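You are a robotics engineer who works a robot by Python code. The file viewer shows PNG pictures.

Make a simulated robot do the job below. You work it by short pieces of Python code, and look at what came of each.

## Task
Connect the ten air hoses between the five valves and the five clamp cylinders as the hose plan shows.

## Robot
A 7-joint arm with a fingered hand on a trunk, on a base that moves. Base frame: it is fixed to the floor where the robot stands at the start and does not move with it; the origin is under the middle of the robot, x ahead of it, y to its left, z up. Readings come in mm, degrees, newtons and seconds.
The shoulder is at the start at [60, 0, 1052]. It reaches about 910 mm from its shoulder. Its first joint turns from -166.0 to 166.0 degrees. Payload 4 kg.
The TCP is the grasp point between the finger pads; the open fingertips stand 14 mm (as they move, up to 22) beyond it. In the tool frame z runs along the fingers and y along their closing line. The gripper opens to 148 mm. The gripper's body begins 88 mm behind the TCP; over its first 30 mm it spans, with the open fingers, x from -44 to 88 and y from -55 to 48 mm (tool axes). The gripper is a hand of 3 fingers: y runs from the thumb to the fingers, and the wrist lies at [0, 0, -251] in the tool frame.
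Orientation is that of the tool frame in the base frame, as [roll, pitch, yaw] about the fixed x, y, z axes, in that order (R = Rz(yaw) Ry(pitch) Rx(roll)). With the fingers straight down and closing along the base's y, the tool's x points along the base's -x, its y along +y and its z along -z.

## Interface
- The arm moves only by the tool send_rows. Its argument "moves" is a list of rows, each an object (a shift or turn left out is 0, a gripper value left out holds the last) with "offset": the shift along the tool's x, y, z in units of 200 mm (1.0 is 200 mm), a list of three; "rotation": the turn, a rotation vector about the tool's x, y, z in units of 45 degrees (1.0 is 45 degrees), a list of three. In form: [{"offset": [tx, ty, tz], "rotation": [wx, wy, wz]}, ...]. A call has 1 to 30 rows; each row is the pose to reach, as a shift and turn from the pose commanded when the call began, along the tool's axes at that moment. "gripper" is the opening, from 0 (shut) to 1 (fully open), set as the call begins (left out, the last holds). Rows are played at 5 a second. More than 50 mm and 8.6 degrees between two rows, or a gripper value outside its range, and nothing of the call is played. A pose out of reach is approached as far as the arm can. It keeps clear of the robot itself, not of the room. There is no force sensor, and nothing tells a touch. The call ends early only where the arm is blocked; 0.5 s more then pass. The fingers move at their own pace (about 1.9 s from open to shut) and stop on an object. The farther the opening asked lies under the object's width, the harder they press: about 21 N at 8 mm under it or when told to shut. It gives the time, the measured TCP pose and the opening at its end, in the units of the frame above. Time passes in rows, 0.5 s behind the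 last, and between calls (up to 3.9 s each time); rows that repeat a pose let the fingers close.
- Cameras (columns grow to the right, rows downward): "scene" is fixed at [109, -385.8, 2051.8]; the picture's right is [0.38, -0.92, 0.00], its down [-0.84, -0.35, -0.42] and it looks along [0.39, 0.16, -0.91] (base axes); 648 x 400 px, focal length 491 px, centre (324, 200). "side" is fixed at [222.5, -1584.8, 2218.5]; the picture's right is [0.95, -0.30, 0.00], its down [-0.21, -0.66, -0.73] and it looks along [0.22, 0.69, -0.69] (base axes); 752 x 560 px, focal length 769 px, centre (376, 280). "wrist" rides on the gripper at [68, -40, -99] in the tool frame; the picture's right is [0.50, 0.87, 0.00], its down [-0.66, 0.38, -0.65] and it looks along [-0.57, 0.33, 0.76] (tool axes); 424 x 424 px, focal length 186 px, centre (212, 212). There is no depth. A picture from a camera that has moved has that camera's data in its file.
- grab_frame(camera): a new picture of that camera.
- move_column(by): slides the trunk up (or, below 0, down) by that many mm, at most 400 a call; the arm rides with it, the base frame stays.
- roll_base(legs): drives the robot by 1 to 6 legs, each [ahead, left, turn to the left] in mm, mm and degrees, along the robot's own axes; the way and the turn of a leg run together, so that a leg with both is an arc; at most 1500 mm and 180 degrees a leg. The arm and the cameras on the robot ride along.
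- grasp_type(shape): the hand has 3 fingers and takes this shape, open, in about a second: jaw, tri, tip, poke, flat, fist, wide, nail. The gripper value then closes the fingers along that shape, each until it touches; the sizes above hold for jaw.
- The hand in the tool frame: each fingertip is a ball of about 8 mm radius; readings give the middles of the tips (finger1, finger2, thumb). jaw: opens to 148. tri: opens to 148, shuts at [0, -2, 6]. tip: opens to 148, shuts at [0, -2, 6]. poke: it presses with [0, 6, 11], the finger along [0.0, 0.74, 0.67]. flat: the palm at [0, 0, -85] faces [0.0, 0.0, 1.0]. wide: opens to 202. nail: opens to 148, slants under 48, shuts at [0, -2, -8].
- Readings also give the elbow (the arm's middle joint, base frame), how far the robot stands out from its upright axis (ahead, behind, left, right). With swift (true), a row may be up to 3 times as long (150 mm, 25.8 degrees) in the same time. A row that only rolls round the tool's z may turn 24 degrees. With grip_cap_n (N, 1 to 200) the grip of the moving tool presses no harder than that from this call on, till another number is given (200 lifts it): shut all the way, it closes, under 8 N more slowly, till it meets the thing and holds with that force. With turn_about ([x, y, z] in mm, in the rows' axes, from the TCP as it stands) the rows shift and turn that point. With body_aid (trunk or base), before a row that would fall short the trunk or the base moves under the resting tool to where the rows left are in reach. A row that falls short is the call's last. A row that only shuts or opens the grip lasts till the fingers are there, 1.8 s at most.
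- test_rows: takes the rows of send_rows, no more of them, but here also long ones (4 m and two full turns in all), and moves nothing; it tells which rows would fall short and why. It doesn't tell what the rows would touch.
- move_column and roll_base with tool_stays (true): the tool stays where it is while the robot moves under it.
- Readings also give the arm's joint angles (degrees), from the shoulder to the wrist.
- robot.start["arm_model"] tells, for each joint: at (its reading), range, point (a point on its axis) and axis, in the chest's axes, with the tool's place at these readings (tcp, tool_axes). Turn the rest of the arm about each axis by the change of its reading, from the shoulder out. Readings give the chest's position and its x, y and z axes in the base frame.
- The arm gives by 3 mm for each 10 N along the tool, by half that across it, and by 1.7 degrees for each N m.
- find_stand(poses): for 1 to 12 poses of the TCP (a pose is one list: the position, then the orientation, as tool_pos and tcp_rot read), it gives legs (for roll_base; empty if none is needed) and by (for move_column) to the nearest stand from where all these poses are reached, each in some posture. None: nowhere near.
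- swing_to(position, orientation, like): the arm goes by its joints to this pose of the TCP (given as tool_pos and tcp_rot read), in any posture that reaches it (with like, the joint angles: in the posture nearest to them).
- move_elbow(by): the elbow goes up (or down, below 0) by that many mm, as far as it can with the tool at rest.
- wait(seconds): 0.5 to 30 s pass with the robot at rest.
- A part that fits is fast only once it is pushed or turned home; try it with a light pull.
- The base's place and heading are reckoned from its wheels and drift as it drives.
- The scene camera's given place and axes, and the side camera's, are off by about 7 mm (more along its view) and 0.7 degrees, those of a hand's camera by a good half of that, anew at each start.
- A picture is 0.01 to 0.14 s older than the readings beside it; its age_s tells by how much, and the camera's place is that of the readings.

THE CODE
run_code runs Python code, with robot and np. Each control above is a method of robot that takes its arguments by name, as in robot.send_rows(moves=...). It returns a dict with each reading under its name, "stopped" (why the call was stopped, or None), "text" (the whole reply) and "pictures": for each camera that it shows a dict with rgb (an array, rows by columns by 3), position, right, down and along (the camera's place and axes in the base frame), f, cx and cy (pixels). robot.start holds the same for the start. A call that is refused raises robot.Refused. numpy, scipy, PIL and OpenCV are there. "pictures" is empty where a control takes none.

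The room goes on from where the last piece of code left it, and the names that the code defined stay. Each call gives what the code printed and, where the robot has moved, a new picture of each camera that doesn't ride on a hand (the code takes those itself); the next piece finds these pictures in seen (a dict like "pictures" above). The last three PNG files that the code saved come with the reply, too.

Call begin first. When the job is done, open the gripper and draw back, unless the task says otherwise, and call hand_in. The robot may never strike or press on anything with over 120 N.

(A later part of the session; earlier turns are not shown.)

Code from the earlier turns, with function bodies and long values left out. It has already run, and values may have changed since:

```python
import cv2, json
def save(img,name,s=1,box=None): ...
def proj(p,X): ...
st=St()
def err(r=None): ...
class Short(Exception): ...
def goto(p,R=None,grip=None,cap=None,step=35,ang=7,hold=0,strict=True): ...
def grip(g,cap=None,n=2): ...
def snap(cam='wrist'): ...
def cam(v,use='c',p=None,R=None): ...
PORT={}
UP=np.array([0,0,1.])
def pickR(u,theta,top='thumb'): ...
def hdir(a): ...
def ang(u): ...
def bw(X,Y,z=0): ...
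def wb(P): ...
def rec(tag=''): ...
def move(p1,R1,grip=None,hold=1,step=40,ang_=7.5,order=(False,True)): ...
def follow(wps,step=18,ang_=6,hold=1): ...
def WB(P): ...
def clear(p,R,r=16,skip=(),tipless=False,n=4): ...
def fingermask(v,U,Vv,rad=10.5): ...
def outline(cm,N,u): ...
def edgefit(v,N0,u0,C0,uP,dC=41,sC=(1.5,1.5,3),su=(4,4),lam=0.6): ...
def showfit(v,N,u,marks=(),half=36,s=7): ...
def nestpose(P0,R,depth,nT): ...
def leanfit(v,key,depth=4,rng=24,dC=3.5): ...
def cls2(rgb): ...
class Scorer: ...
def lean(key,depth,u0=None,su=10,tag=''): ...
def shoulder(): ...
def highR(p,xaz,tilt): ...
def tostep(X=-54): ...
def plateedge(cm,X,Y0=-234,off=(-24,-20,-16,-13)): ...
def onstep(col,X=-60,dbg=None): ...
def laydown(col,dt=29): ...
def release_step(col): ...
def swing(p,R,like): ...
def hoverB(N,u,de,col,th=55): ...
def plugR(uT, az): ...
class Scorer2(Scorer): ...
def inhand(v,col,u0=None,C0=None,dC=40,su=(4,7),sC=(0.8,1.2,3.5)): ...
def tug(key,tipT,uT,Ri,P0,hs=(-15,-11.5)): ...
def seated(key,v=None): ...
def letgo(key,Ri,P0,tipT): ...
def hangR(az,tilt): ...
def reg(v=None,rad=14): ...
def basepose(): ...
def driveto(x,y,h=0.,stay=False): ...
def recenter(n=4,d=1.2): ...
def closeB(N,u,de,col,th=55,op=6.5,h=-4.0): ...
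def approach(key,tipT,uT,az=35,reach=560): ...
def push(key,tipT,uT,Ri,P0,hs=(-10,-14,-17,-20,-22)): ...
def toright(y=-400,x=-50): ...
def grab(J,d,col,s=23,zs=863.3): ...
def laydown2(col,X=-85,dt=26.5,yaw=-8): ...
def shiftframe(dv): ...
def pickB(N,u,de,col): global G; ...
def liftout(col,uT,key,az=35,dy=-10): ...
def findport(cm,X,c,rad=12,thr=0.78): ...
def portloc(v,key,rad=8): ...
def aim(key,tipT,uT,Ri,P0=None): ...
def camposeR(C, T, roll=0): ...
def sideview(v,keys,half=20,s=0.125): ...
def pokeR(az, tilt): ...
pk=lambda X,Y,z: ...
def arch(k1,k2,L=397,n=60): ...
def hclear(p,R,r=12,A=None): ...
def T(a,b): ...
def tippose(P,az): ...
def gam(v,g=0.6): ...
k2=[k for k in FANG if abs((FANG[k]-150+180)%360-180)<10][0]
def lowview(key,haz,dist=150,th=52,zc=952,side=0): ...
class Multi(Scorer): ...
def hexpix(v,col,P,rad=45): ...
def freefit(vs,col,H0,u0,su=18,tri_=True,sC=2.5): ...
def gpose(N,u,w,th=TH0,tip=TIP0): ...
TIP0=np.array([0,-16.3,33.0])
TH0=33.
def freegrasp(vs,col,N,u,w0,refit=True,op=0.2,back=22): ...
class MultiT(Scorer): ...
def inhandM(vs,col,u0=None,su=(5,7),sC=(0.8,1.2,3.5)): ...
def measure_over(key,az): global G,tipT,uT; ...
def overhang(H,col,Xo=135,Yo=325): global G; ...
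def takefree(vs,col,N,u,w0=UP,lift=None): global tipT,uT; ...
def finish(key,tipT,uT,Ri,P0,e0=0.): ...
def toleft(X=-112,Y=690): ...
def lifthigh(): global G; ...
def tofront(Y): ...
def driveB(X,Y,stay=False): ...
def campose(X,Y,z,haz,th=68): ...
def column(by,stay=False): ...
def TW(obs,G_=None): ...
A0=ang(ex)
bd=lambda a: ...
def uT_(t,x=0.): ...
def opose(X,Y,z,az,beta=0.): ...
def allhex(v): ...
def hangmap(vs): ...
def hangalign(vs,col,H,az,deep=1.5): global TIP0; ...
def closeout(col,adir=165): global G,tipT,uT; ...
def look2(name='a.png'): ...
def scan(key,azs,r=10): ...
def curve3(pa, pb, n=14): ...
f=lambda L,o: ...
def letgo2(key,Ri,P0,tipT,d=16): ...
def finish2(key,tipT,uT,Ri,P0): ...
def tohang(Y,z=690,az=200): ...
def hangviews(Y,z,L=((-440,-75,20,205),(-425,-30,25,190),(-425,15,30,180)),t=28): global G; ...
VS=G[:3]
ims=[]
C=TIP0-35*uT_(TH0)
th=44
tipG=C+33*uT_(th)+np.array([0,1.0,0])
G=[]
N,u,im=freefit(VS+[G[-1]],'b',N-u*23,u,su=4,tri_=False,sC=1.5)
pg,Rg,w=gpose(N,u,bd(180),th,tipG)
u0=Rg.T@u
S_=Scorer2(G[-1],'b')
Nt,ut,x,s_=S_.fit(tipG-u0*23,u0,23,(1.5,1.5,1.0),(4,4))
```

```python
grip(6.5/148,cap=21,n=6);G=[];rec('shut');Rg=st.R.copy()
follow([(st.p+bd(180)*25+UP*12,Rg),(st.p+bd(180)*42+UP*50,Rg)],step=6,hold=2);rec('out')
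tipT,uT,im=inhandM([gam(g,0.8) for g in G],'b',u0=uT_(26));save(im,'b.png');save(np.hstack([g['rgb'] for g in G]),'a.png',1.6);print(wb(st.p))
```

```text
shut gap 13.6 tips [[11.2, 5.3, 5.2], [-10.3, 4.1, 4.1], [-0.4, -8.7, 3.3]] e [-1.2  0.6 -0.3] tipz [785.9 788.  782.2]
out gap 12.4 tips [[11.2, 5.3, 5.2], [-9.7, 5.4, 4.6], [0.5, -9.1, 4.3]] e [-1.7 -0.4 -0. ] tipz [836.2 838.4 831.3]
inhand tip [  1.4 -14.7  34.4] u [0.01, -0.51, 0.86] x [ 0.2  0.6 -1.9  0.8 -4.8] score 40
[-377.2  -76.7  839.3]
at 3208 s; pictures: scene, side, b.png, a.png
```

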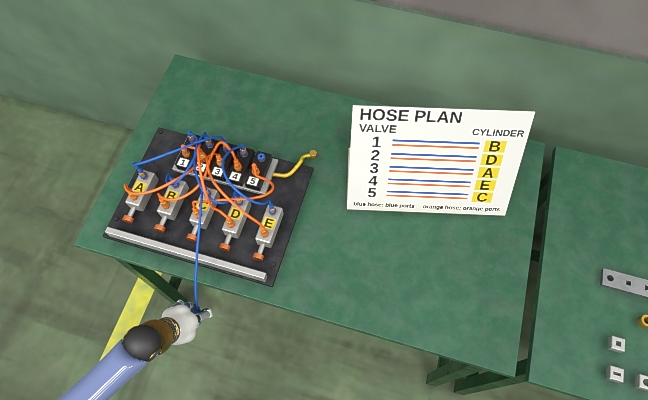

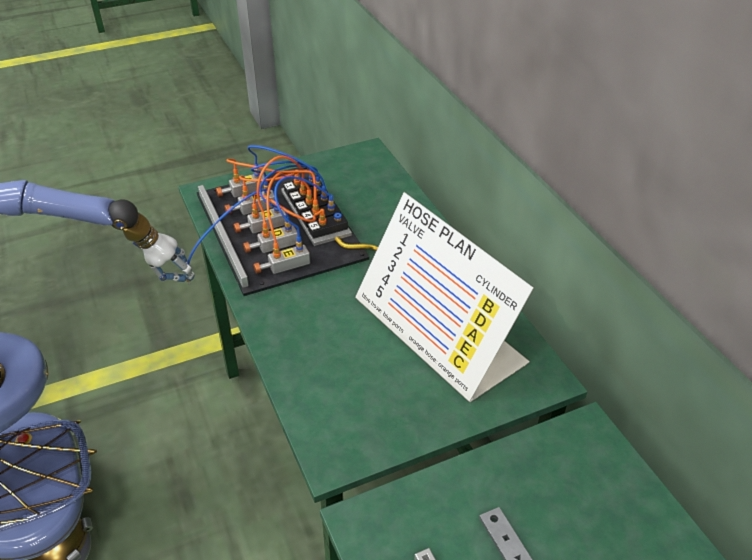

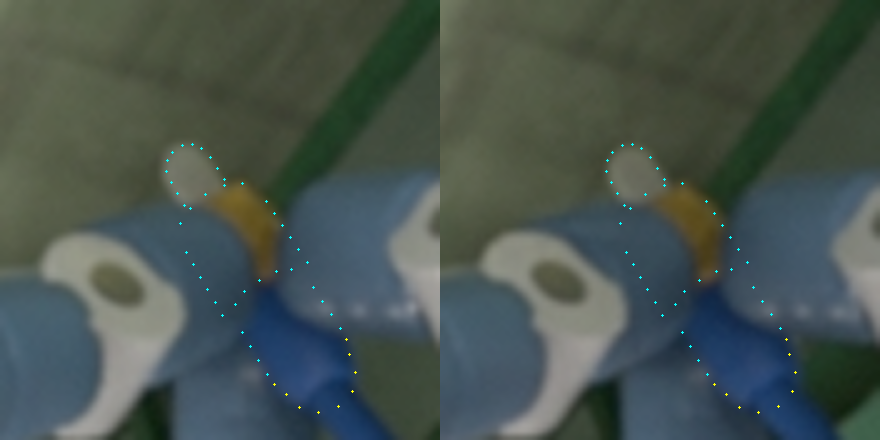

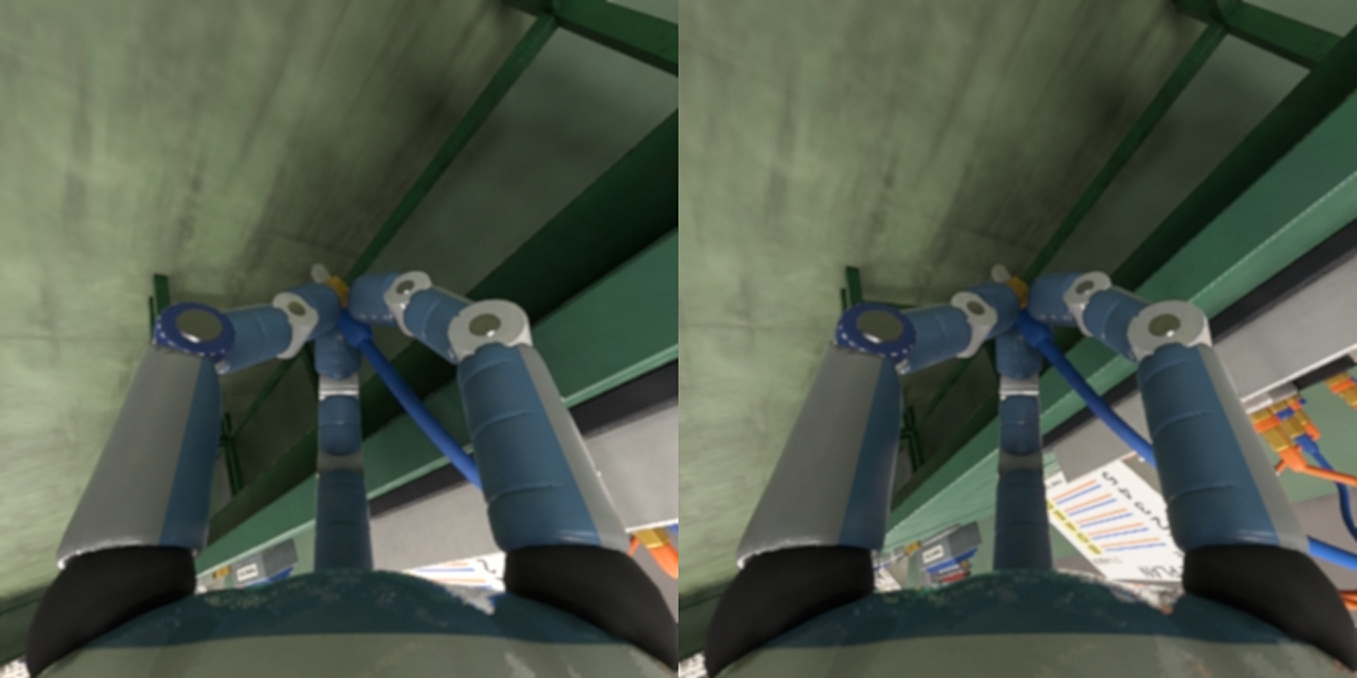

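```python
uT=uT_(24)
goto(*opose(-372,-76,850,184),step=8,hold=0);column(100)
goto(*opose(-345,-78,955,190),step=8,hold=0);column(100)
goto(*opose(-305,-85,1030,198),step=8,hold=0);column(60);print(st.last['trunk travel left (down, up)'],st.last['finger_gap'])
driveB(-860,-110,stay=True);column(40)
follow([opose(-225,-105,1122,226)],step=12,ang_=4,hold=1);v1=snap();print(wb(st.p),err(),st.last['joint angles'],st.last['finger_gap'])
driveB(-700,-140,stay=True)
follow([opose(-140,-118,1125,252)],step=12,ang_=4,hold=1);v2=snap();print(wb(st.p),err(),st.last['joint angles'],st.last['finger_gap'])
save(np.hstack([v1['rgb'],v2['rgb']]),'a.png',1.6)
```

```text
column [-380.0, 210.0] [-36.5, 30.9, -56.0, 79.4, 36.2, 61.4, -27.1] [-372.6  -75.8  986.3]
column [-480.0, 110.0] [-28.8, 35.0, -52.0, 70.2, 40.1, 66.2, -33.2] [-346.2  -81.9 1092.1]
column [-540.0, 50.0] [-19.2, 43.4, -46.6, 58.2, 45.5, 70.1, -40.8] [-303.9  -85.9 1129.4]
[-540.0, 50.0] 12.7
base [-262.9, -111.0, 6.1]
column [-580.0, 10.0] [-49.6, 12.6, -56.3, 102.3, 25.5, 50.6, -36.0] [-305.5  -85.9 1168.6]
[-224.4 -106.4 1159.4] (array([-0.2,  0.6,  1. ]), array([-0.1, -0.2, -0.1])) [-20.1, 31.5, -41.0, 76.9, 43.8, 70.7, -73.8] 12.4
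base [-102.2, -116.9, 6.0]
[-138.8 -119.  1162.4] (array([ 2.3, -2.2,  0.5]), array([-0.2, -0.2, -0.3])) [-20.3, 25.7, -39.7, 84.2, 40.9, 78.5, -99.1] 13.8
at 3233 s; pictures: scene, side, a.png
```

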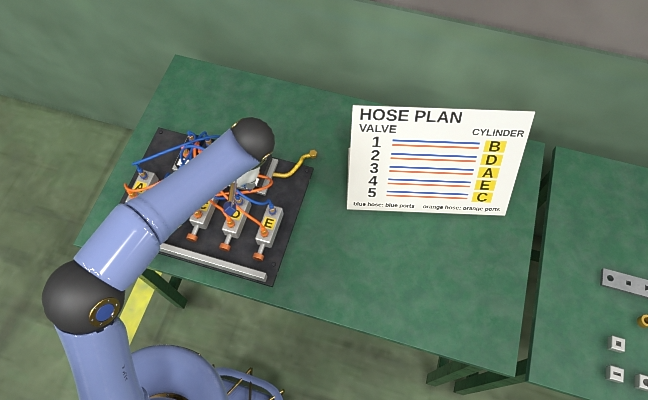

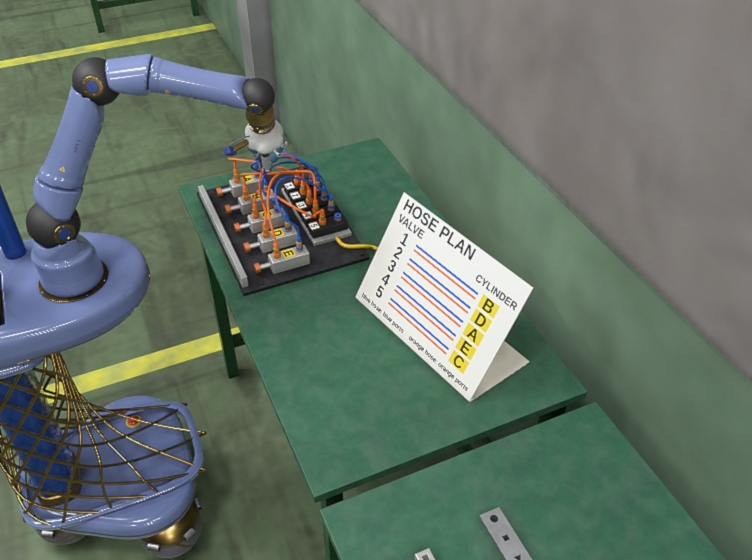

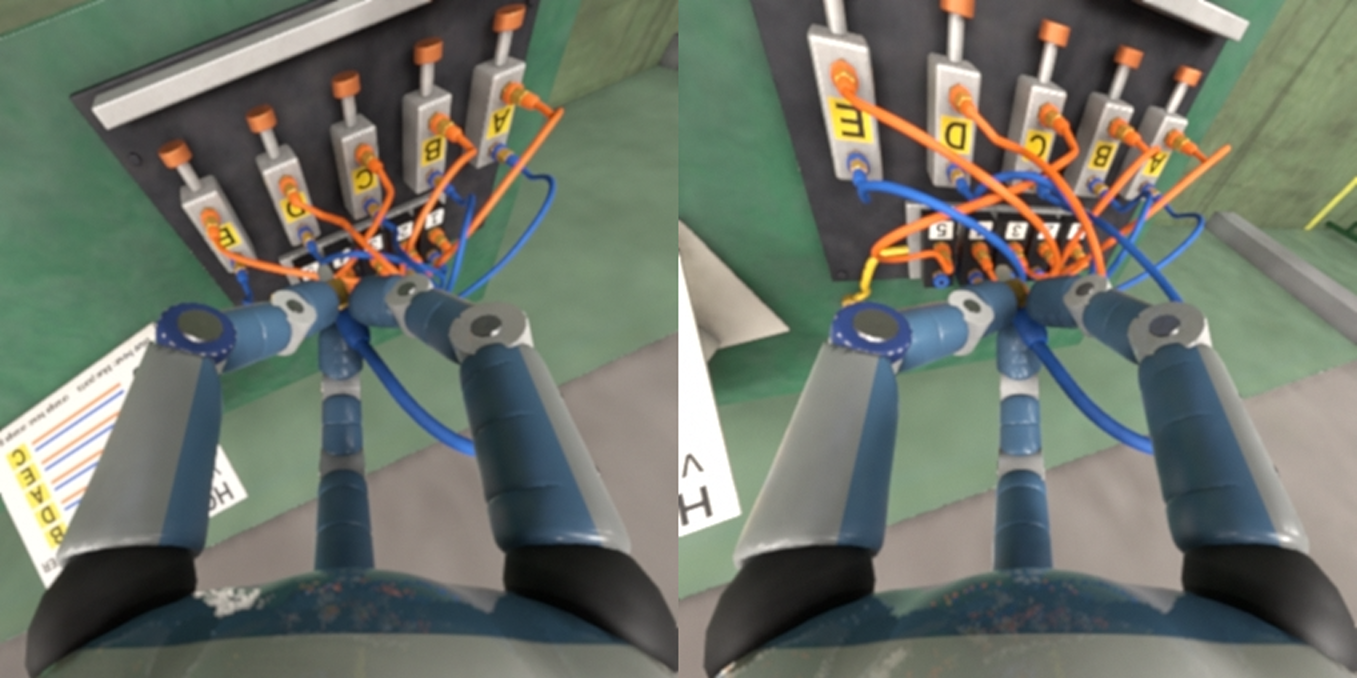

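```python
driveB(-582,-140,stay=True);uT=uT_(20)
follow([opose(-55,-120,1115,278),opose(20,-115,1062,298)],step=10,ang_=4,hold=1);v1=snap();print(wb(st.p),err(),st.last['joint angles'],st.last['finger_gap'],clear(st.p,st.R,10,n=2))
scan('5b',(285,300,315,330))
save(v1['rgb'],'a.png',2);P,n_=portloc(v1,'5b',rad=22);print(None if P is None else P-PORT['5b'])
```

```text
base [14.0, -109.5, 6.0]
[  20.3 -112.5 1099.4] (array([ 0.9, -0.1, -0.4]), array([-0.1, -0.3, -0. ])) [-10.9, 46.9, -30.2, 56.7, 36.3, 94.8, -134.0] 12.8 [('plug5o', 133.1), ('plug4b', 144.4)]
5b 285 [('p5b', 1.1), ('plug5o', 4.2), ('valves', 15.2)] [('plug5o', -0.9)]
5b 300 [('p5b', 0.9), ('plug5o', 6.2), ('valves', 15.2)] [('plug5o', 0.2)]
5b 315 [('p5b', 0.9), ('plug5o', 11.2), ('valves', 15.2)] [('p5b', 1.4)]
5b 330 [('p5b', 0.9), ('plug4b', 9.7), ('valves', 15.2)] [('p5b', 2.1)]
[-1.  7.  0.]
at 3241 s; pictures: scene, side, a.png
```

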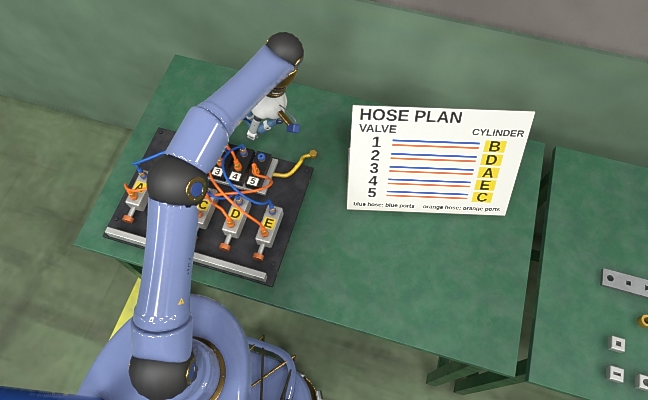

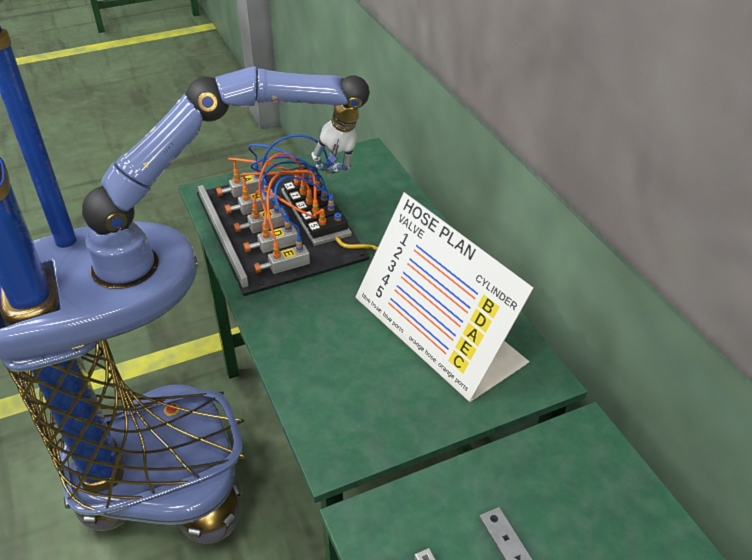

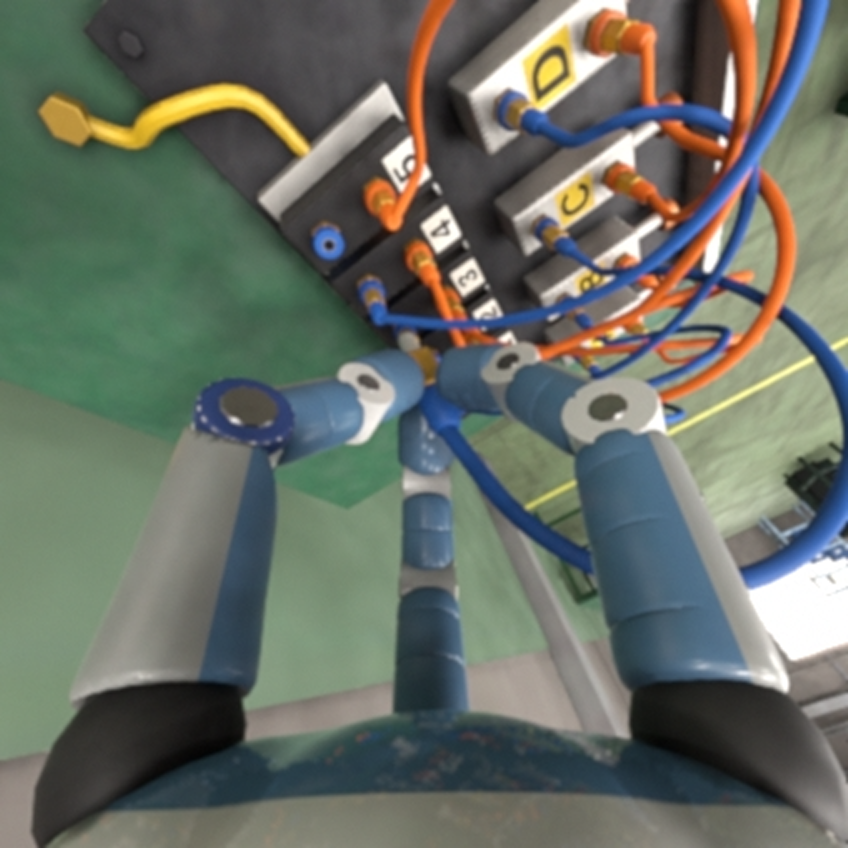

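```python
shiftframe(-(P-PORT['5b'])*[1,1,0])
key='5b';az=310+A0
follow([opose(46,-106,1000,306),opose(48,-103,962,310)],step=8,ang_=4,hold=0);recenter();v=snap()
P,n_=portloc(v,key,rad=12);print(P-PORT[key]);shiftframe(-(P-PORT[key])*[1,1,0])
uT=uT_(25)
follow([tippose(PORT[key]+UP*28,az)],step=6,ang_=3,hold=1)
t2,u2,im=measure_over(key,az);print(tipT,uT,t2,u2);save(im,'b.png');save(G[-1]['rgb'],'a.png',2);print(st.last['joint angles'],portloc(G[-1],key,rad=10)[0]-PORT[key])
```

```text
recenter [ 1.8 -0.6  0.2] [0.07, 0.07, 0.1]
[ 1.5 -0.8  0. ]
mean err [-0.9 -0.2 -0.4]
inhand tip [  2.5 -10.9  35.5] u [0.05, -0.41, 0.91] x [-0.3  0.4 -2.7  3.1  0.8] score 77
[  1.4 -14.7  34.4] [ 0.  -0.4  0.9] [  2.5 -10.9  35.5] [ 0.1 -0.4  0.9]
[-6.6, 65.4, -23.7, 42.5, 37.7, 94.5, -142.3] [0. 0. 0.]
at 3256 s; pictures: scene, side, b.png, a.png
```

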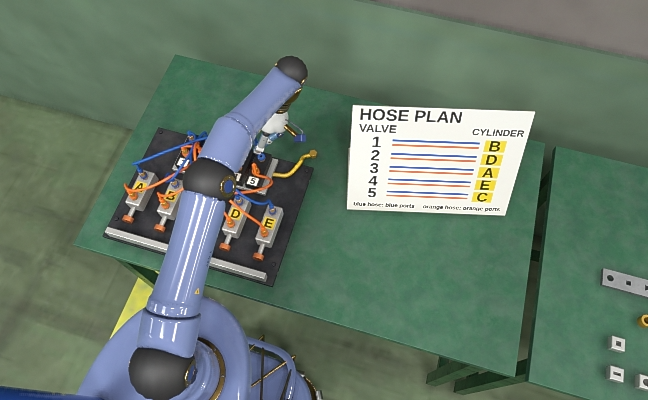

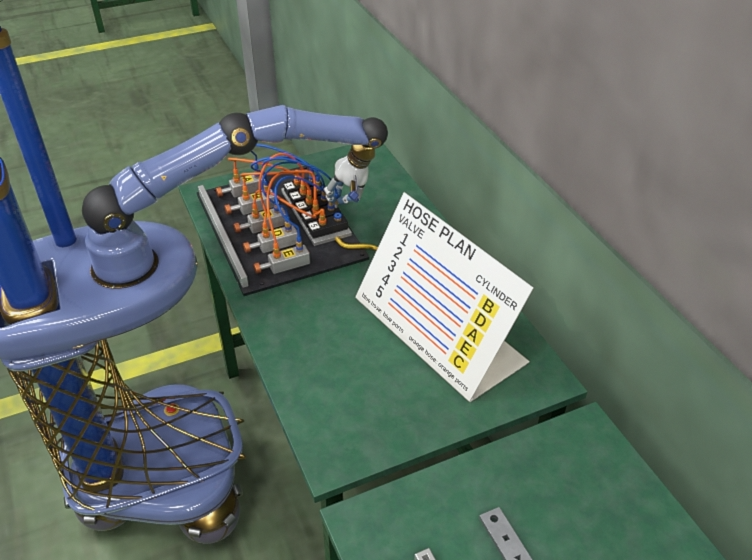

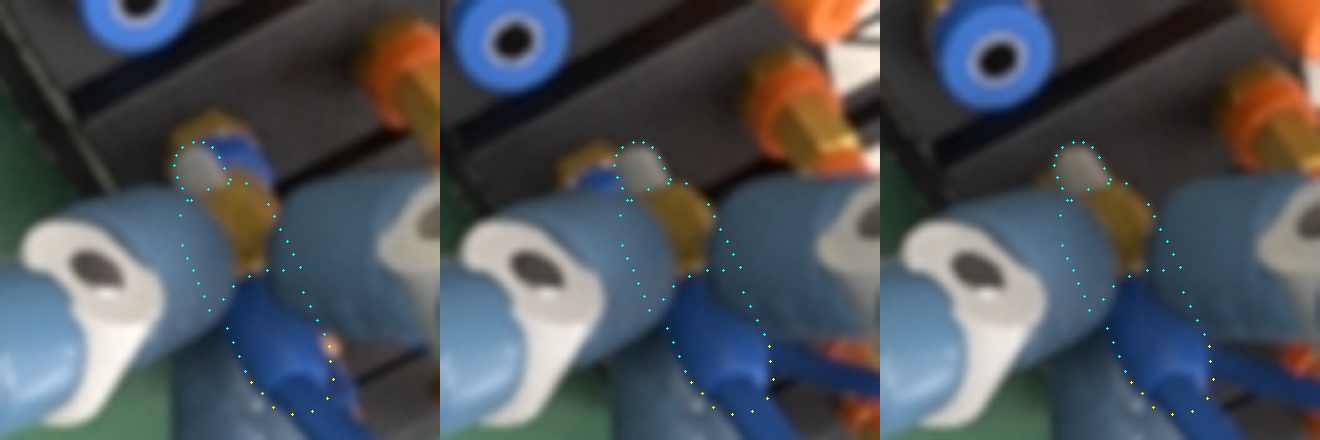

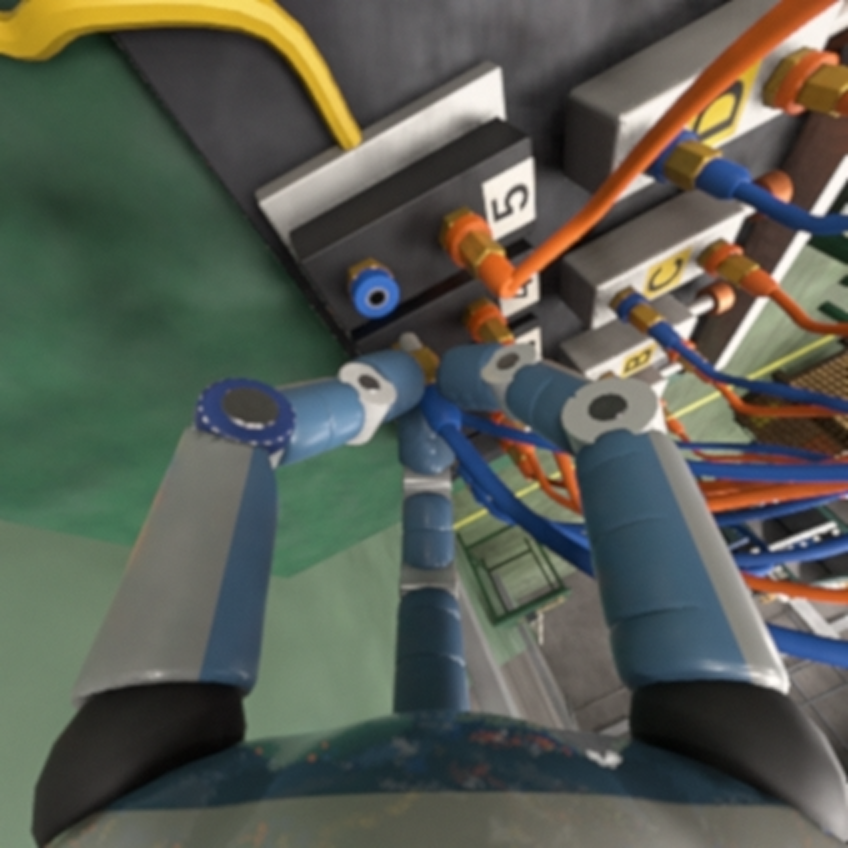

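```python
tipT,uT=t2,u2;Ri=plugR(uT,az);print(clear(PORT[key]-UP*17-Ri@tipT,Ri,10))
P0,ims=aim(key,tipT,uT,Ri);save(np.hstack(ims),'b.png');print(err(),st.last['joint angles'])
```

```text
[('p5b', 1.2), ('plug5o', 10.2), ('valves', 15.5), ('plug4b', 20.1)]
+3 gap 13.0 tips [[11.6, 6.0, 3.9], [-9.9, 4.7, 4.7], [0.1, -11.1, 4.2]] e [-0.7 -1.7  0.6] tipz [954.8 954.8 948.3]
-2 gap 12.4 tips [[11.6, 6.0, 3.9], [-9.9, 4.7, 4.7], [-0.3, -10.1, 3.7]] e [-0.7  1.1  1.3] tipz [950.5 950.5 944.9]
-6 gap 12.9 tips [[10.8, 6.4, 4.4], [-9.9, 4.7, 4.7], [0.2, -11.0, 4.3]] e [-0.4  0.3  1.3] tipz [946.3 946.5 939.9]
(array([-0.4,  0.3,  1.3]), array([-0.1, -0.3, -0.2])) [-6.4, 64.4, -22.6, 49.8, 38.8, 86.7, -146.0]
at 3262 s; pictures: scene, side, b.png
```

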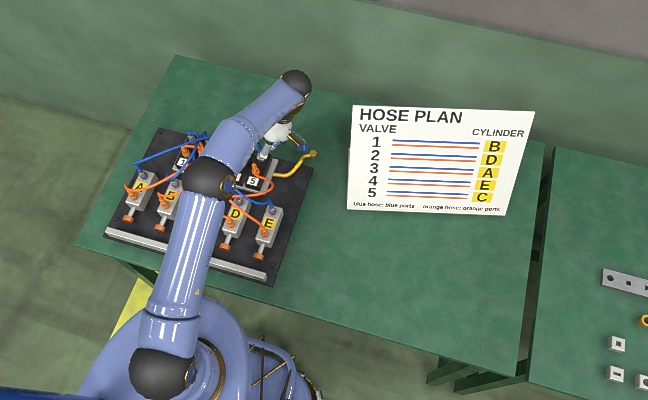

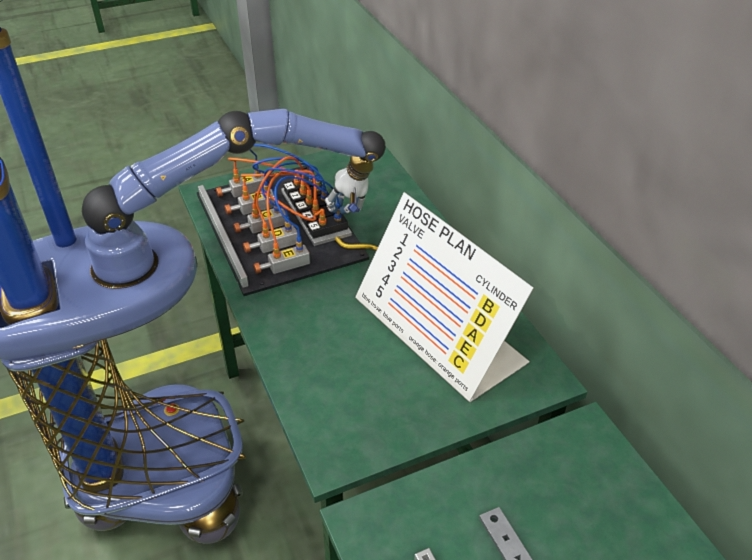

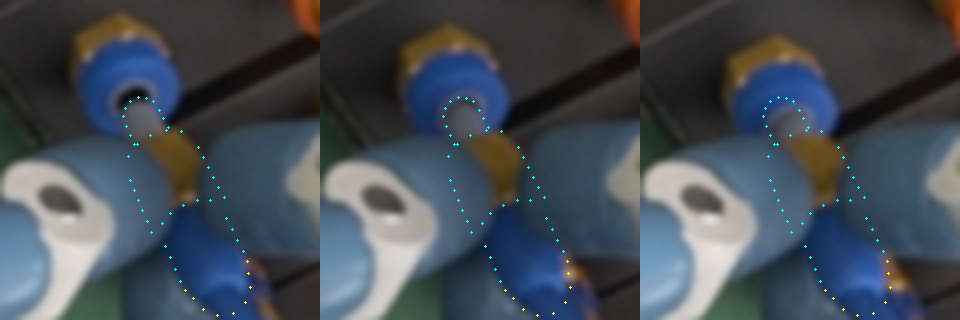

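```python
ims,D=push(key,tipT,uT,Ri,P0,hs=(-10,-14,-17,-20,-22,-24,-26))
d=min(D[-1][2],20);ims2=tug(key,tipT,uT,Ri,P0,hs=(-d-2,-d+2,-d+4))
save(np.hstack([cv2.resize(i,(180,180)) for i in ims[-5:]+ims2]),'a.png',1.0)
```

```text
high force
cmd,lag,depth [(-10, np.float64(2.3), np.float64(7.7)), (-14, np.float64(3.2), np.float64(10.8)), (-17, np.float64(4.6), np.float64(12.4)), (-20, np.float64(4.8), np.float64(15.2)), (-22, np.float64(5.4), np.float64(16.6)), (-24, np.float64(6.8), np.float64(17.2)), (-26, np.float64(8.5), np.float64(17.5))] gap 14.6
-19.5 gap 14.5 tips [[11.6, 5.6, 4.1], [-10.2, 4.9, 4.7], [0.3, -9.0, 2.5]] e [-0.   1.9  2.8] tipz [934.2 934.6 930.3]
-15.5 gap 13.6 tips [[11.6, 5.6, 4.1], [-10.2, 4.9, 4.7], [0.3, -9.0, 2.5]] e [-0.2  1.4 -0. ] tipz [935.5 935.8 931.5]
-13.5 gap 14.0 tips [[11.6, 5.6, 4.1], [-9.9, 5.3, 5.6], [1.2, -8.0, 2.1]] e [-0.9  0.1 -1.6] tipz [935.8 935.5 932.7]
at 3274 s; pictures: scene, side, a.png
```

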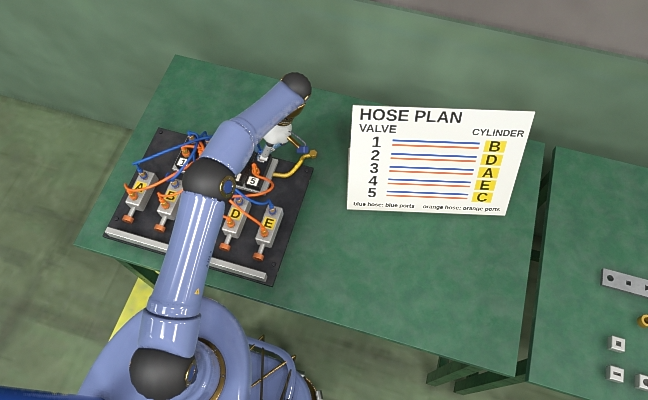

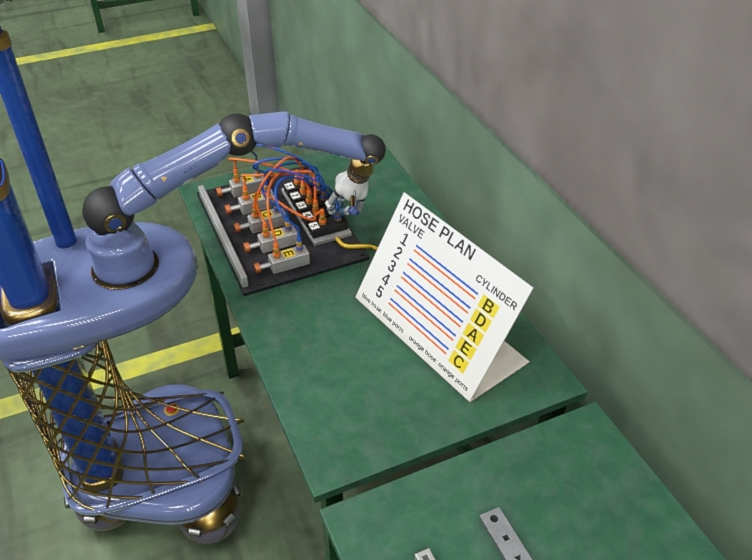

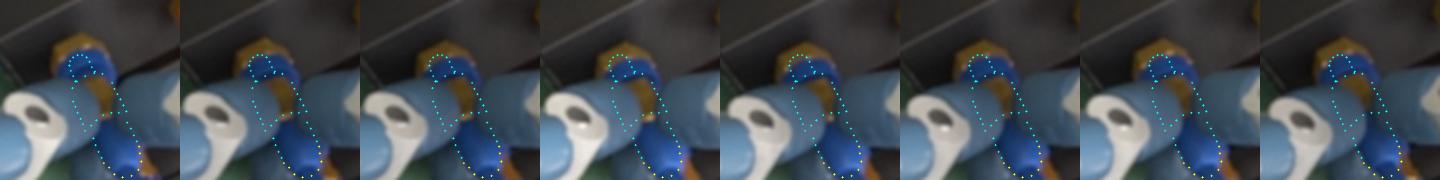

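```python
ims2=tug(key,tipT,uT,Ri,P0,hs=(-12,))
ims,D=push(key,tipT,uT,Ri,P0,hs=(-17,-21,-24))
im=letgo2(key,Ri,P0,tipT,16);save(np.hstack([cv2.resize(i,(240,240)) for i in ims2+ims+[im]]),'b.png');print(wb(st.p),st.last['joint angles'])
```

```text
-12 gap 13.0 tips [[10.8, 5.2, 5.1], [-9.3, 3.7, 4.7], [1.2, -8.0, 2.1]] e [ 0.1  1.1 -1.4] tipz [936.5 937.3 934.4]
cmd,lag,depth [(-17, np.float64(3.4), np.float64(13.6)), (-21, np.float64(5.2), np.float64(15.8)), (-24, np.float64(7.7), np.float64(16.3))] gap 13.0
seated depth 13.0 score 56 0
[  65.3 -128.6  975.3] [-1.9, 68.2, -22.9, 36.0, 38.8, 95.7, -142.9]
at 3283 s; pictures: scene, side, c.png, b.png
```

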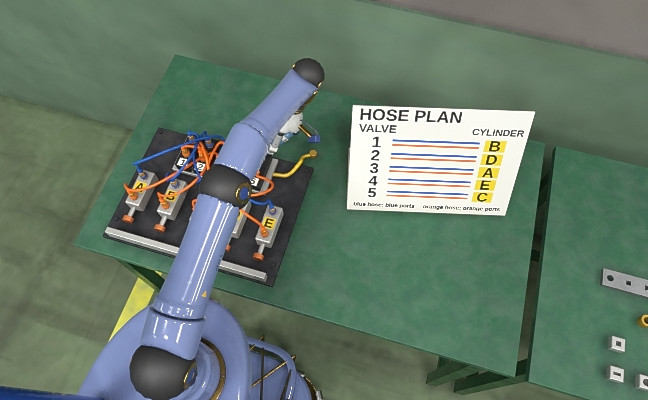

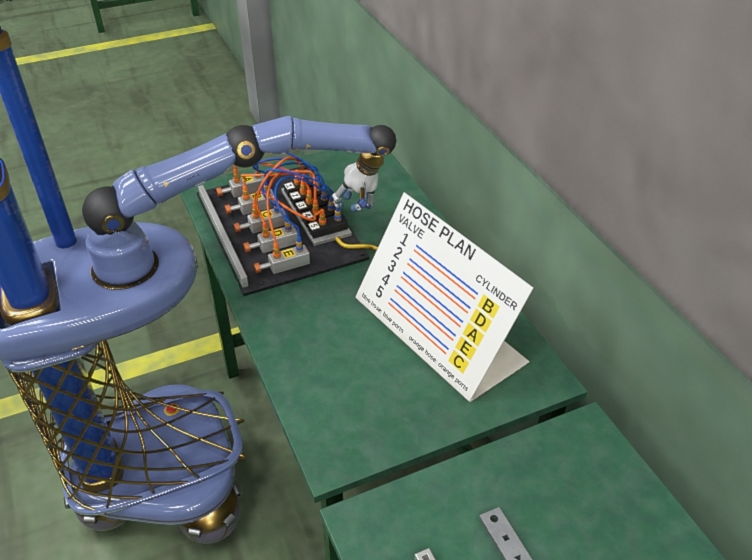

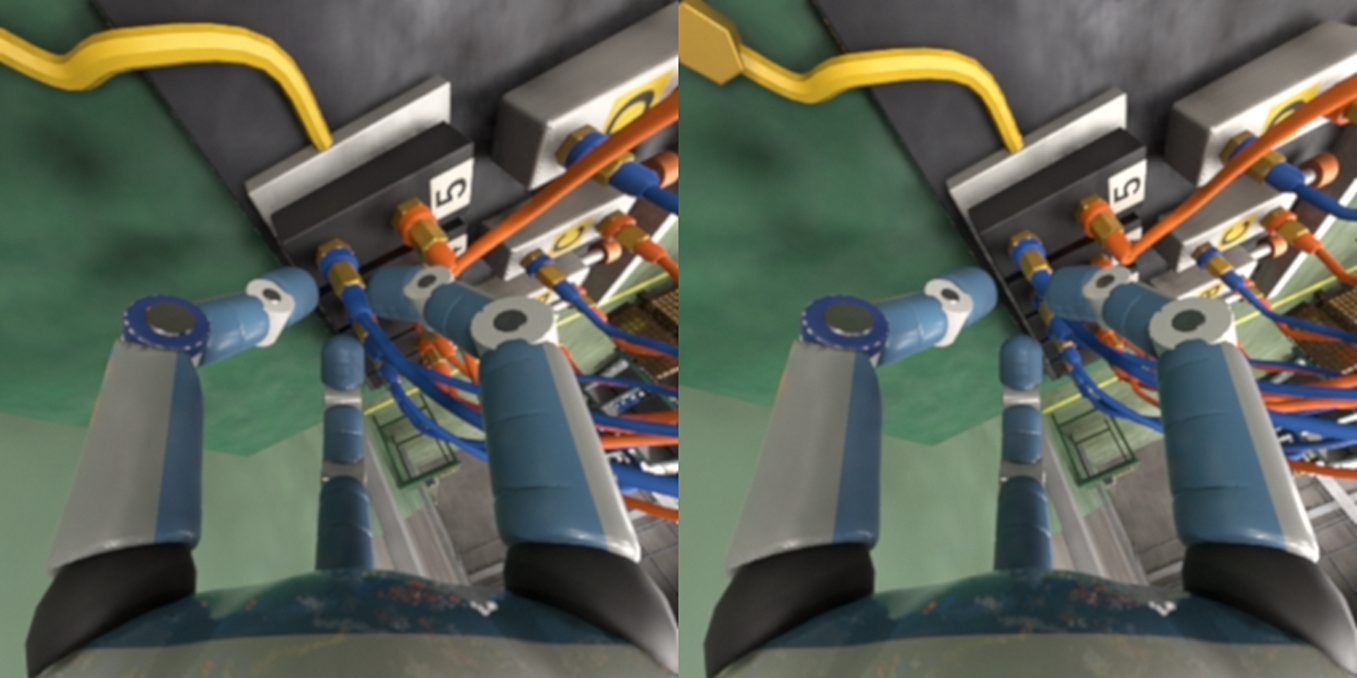

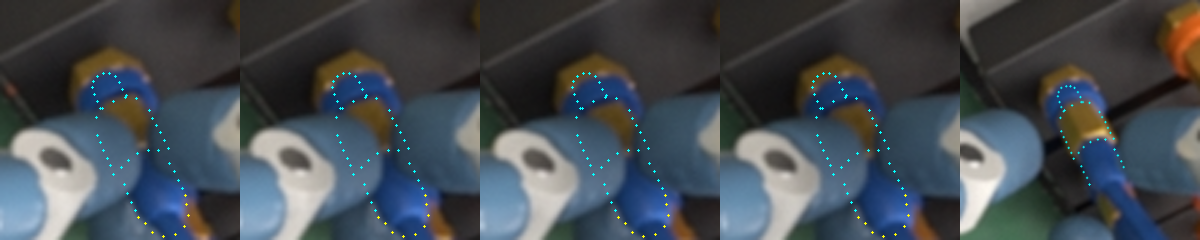

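```python
follow([(bw(72,-130,1030),hangR(az,10))],step=10,hold=1);v1=snap()
follow([(bw(55,-125,1120),hangR(az-15,3))],step=12,hold=1);v2=snap();print(err())
save(np.hstack([v1['rgb'],v2['rgb']]),'a.png',1.2)
follow([(bw(-40,-90,1215),hangR(A0+250,5))],step=15,hold=0)
b,h=basepose();move(b+hdir(h)*520+UP*1215,hangR(h+170,8),grip=0.08,hold=0,order=(False,))
driveB(-582,150)
for (X,Y,z,h,th) in ((100,210,955,275,64),(105,110,955,278,66),(105,10,955,280,66)):
    p,R=campose(X,Y,z,h+A0,th=th);print((X,Y,z,h),wb(p),'wrist',wb(p-R[:,2]*251),clear(p,R,12,n=2))
```

```text
(array([0.1, 0.1, 1.3]), array([-0. , -0. , -0.1]))
base [-20.0, 192.9, 6.5]
(100, 210, 955, 275) [111.4  87.  982.5] wrist [  91.7  311.7 1092.5] [('plug1b', 24.8), ('plug2b', 51.9)]
(105, 110, 955, 278) [122.7 -11.2 986.8] wrist [  90.8  215.8 1088.9] [('plug2b', 28.0), ('plug3b', 31.0)]
(105, 10, 955, 280) [ 126.9 -110.6  986.8] wrist [  87.1  115.3 1088.9] [('plug4b', 30.1), ('plug5b', 32.0)]
at 3295 s; pictures: scene, side, a.png
```

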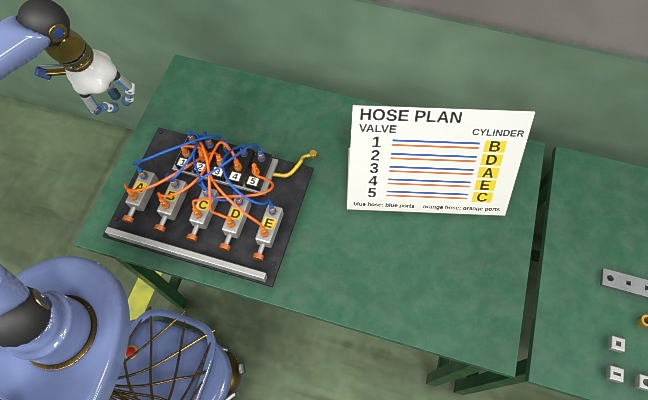

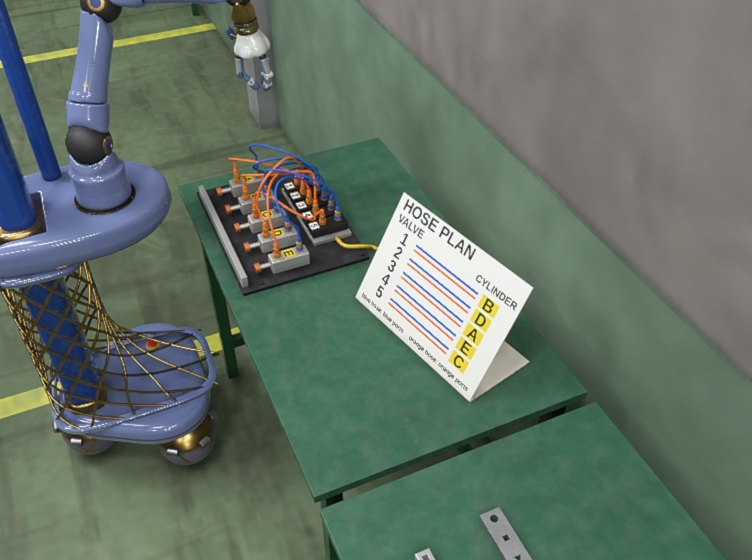

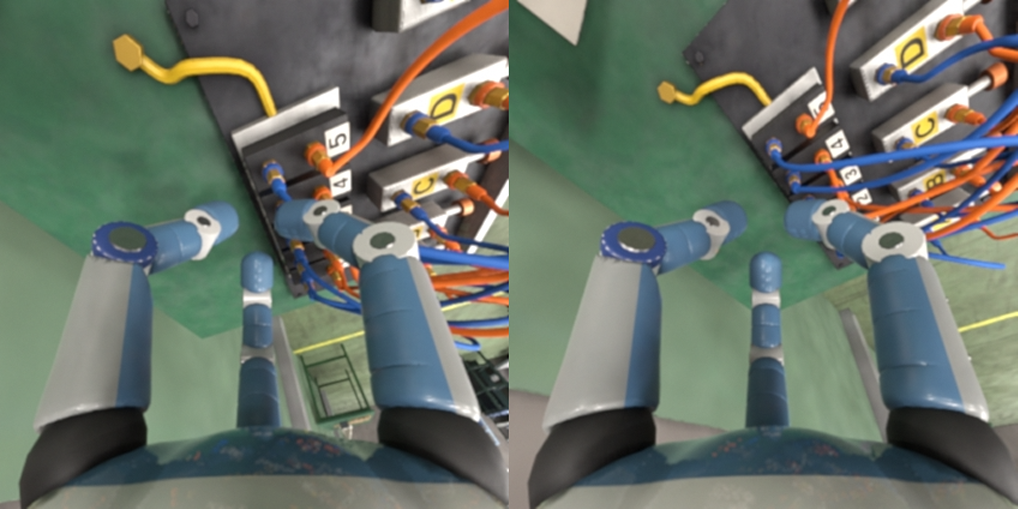

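```python
R1=pickR(hdir(272+A0),8,k2);move(bw(20,250,1120),R1,hold=0,order=(False,));print(st.last['joint angles'])
p,R=campose(70,330,1040,274+A0,th=60);move(p,R,hold=0,order=(False,));print(st.last['joint angles'])
LV=[]
for (X,Y,z,h,th) in ((98,215,953,275,64),(102,120,953,278,65),(102,30,953,280,65)):
    p,R=campose(X,Y,z,h+A0,th=th)
    try: goto(p,R,step=12,hold=2);LV.append(snap());print(err(),st.last['elbow'])
    except Short: break
if LV: save(np.hstack([g['rgb'] for g in LV]),'a.png',1.15)
if len(LV)==3: save(np.hstack([sideview(gam(LV[0],0.7),['1b','2b']),sideview(gam(LV[1],0.7),['3b']),sideview(gam(LV[2],0.7),['4b','5b'])]),'b.png',0.9)
```

```text
[-45.6, 51.5, -66.8, 63.4, 38.1, 88.4, 17.5]
[-44.4, 81.8, -77.0, 38.7, 14.7, 91.0, 32.6]
(array([-0.2, -1.9,  1.5]), array([0.3, 0.1, 0.2])) [304.6, 409.2, 1137.9]
(array([-0.6, -0.7, -0.2]), array([ 0.2, -0. , -0.1])) [317.6, 390.1, 1143.0]
(array([ 0.5, -1.4,  0.1]), array([0.1, 0.1, 0.2])) [338.5, 354.5, 1143.4]
at 3306 s; pictures: scene, side, a.png, b.png
```

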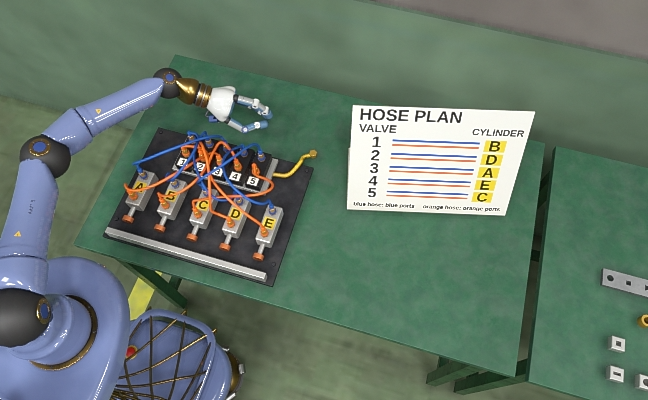

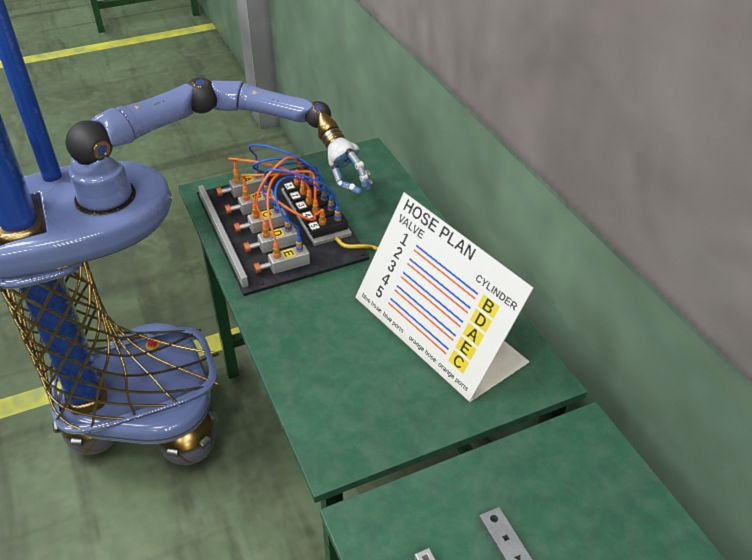

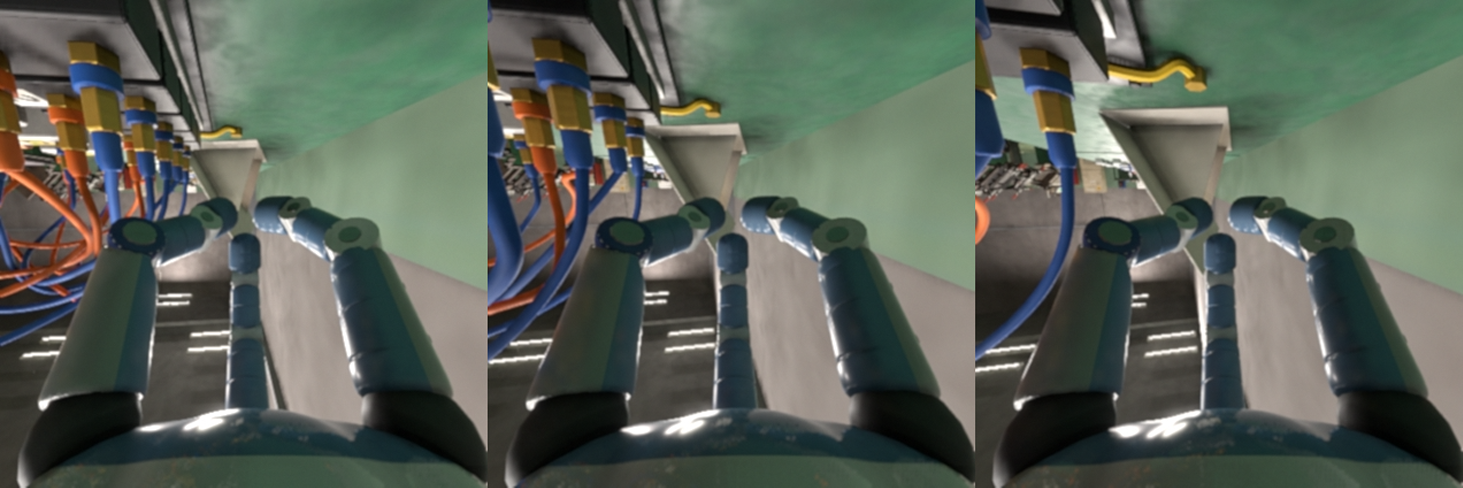

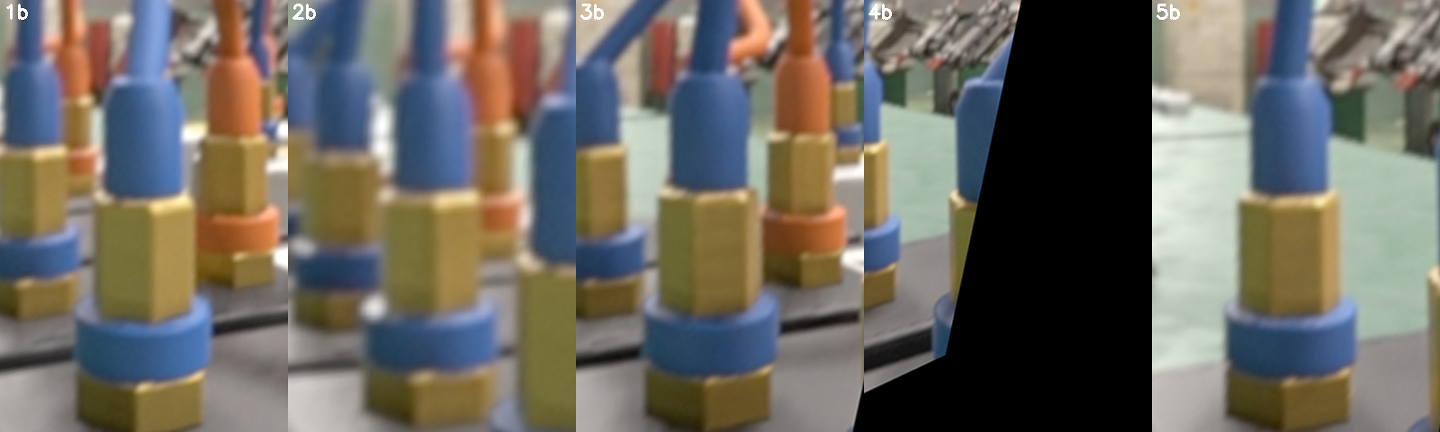

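```python
LW=[]
for (X,Y,z,h,th) in ((102,75,953,279,65),(100,168,953,276,64)):
    p,R=campose(X,Y,z,h+A0,th=th);goto(p,R,step=12,hold=2);LW.append(snap())
save(np.hstack([sideview(gam(LW[0],0.7),['4b','5o']),sideview(gam(LW[1],0.7),['2b','3o'])]),'b.png',0.9)
p,R=campose(95,240,965,275+A0,th=62);goto(p,R,step=15,hold=0)
p,R=campose(70,330,1060,274+A0,th=58);goto(p,R,step=15,hold=0)
move(bw(0,250,1180),pickR(hdir(272+A0),8,k2),hold=0,order=(False,));print(st.last['joint angles'])
```

```text
[-44.5, 44.7, -64.4, 57.4, 31.9, 96.1, 20.5]
at 3316 s; pictures: scene, side, b.png
```

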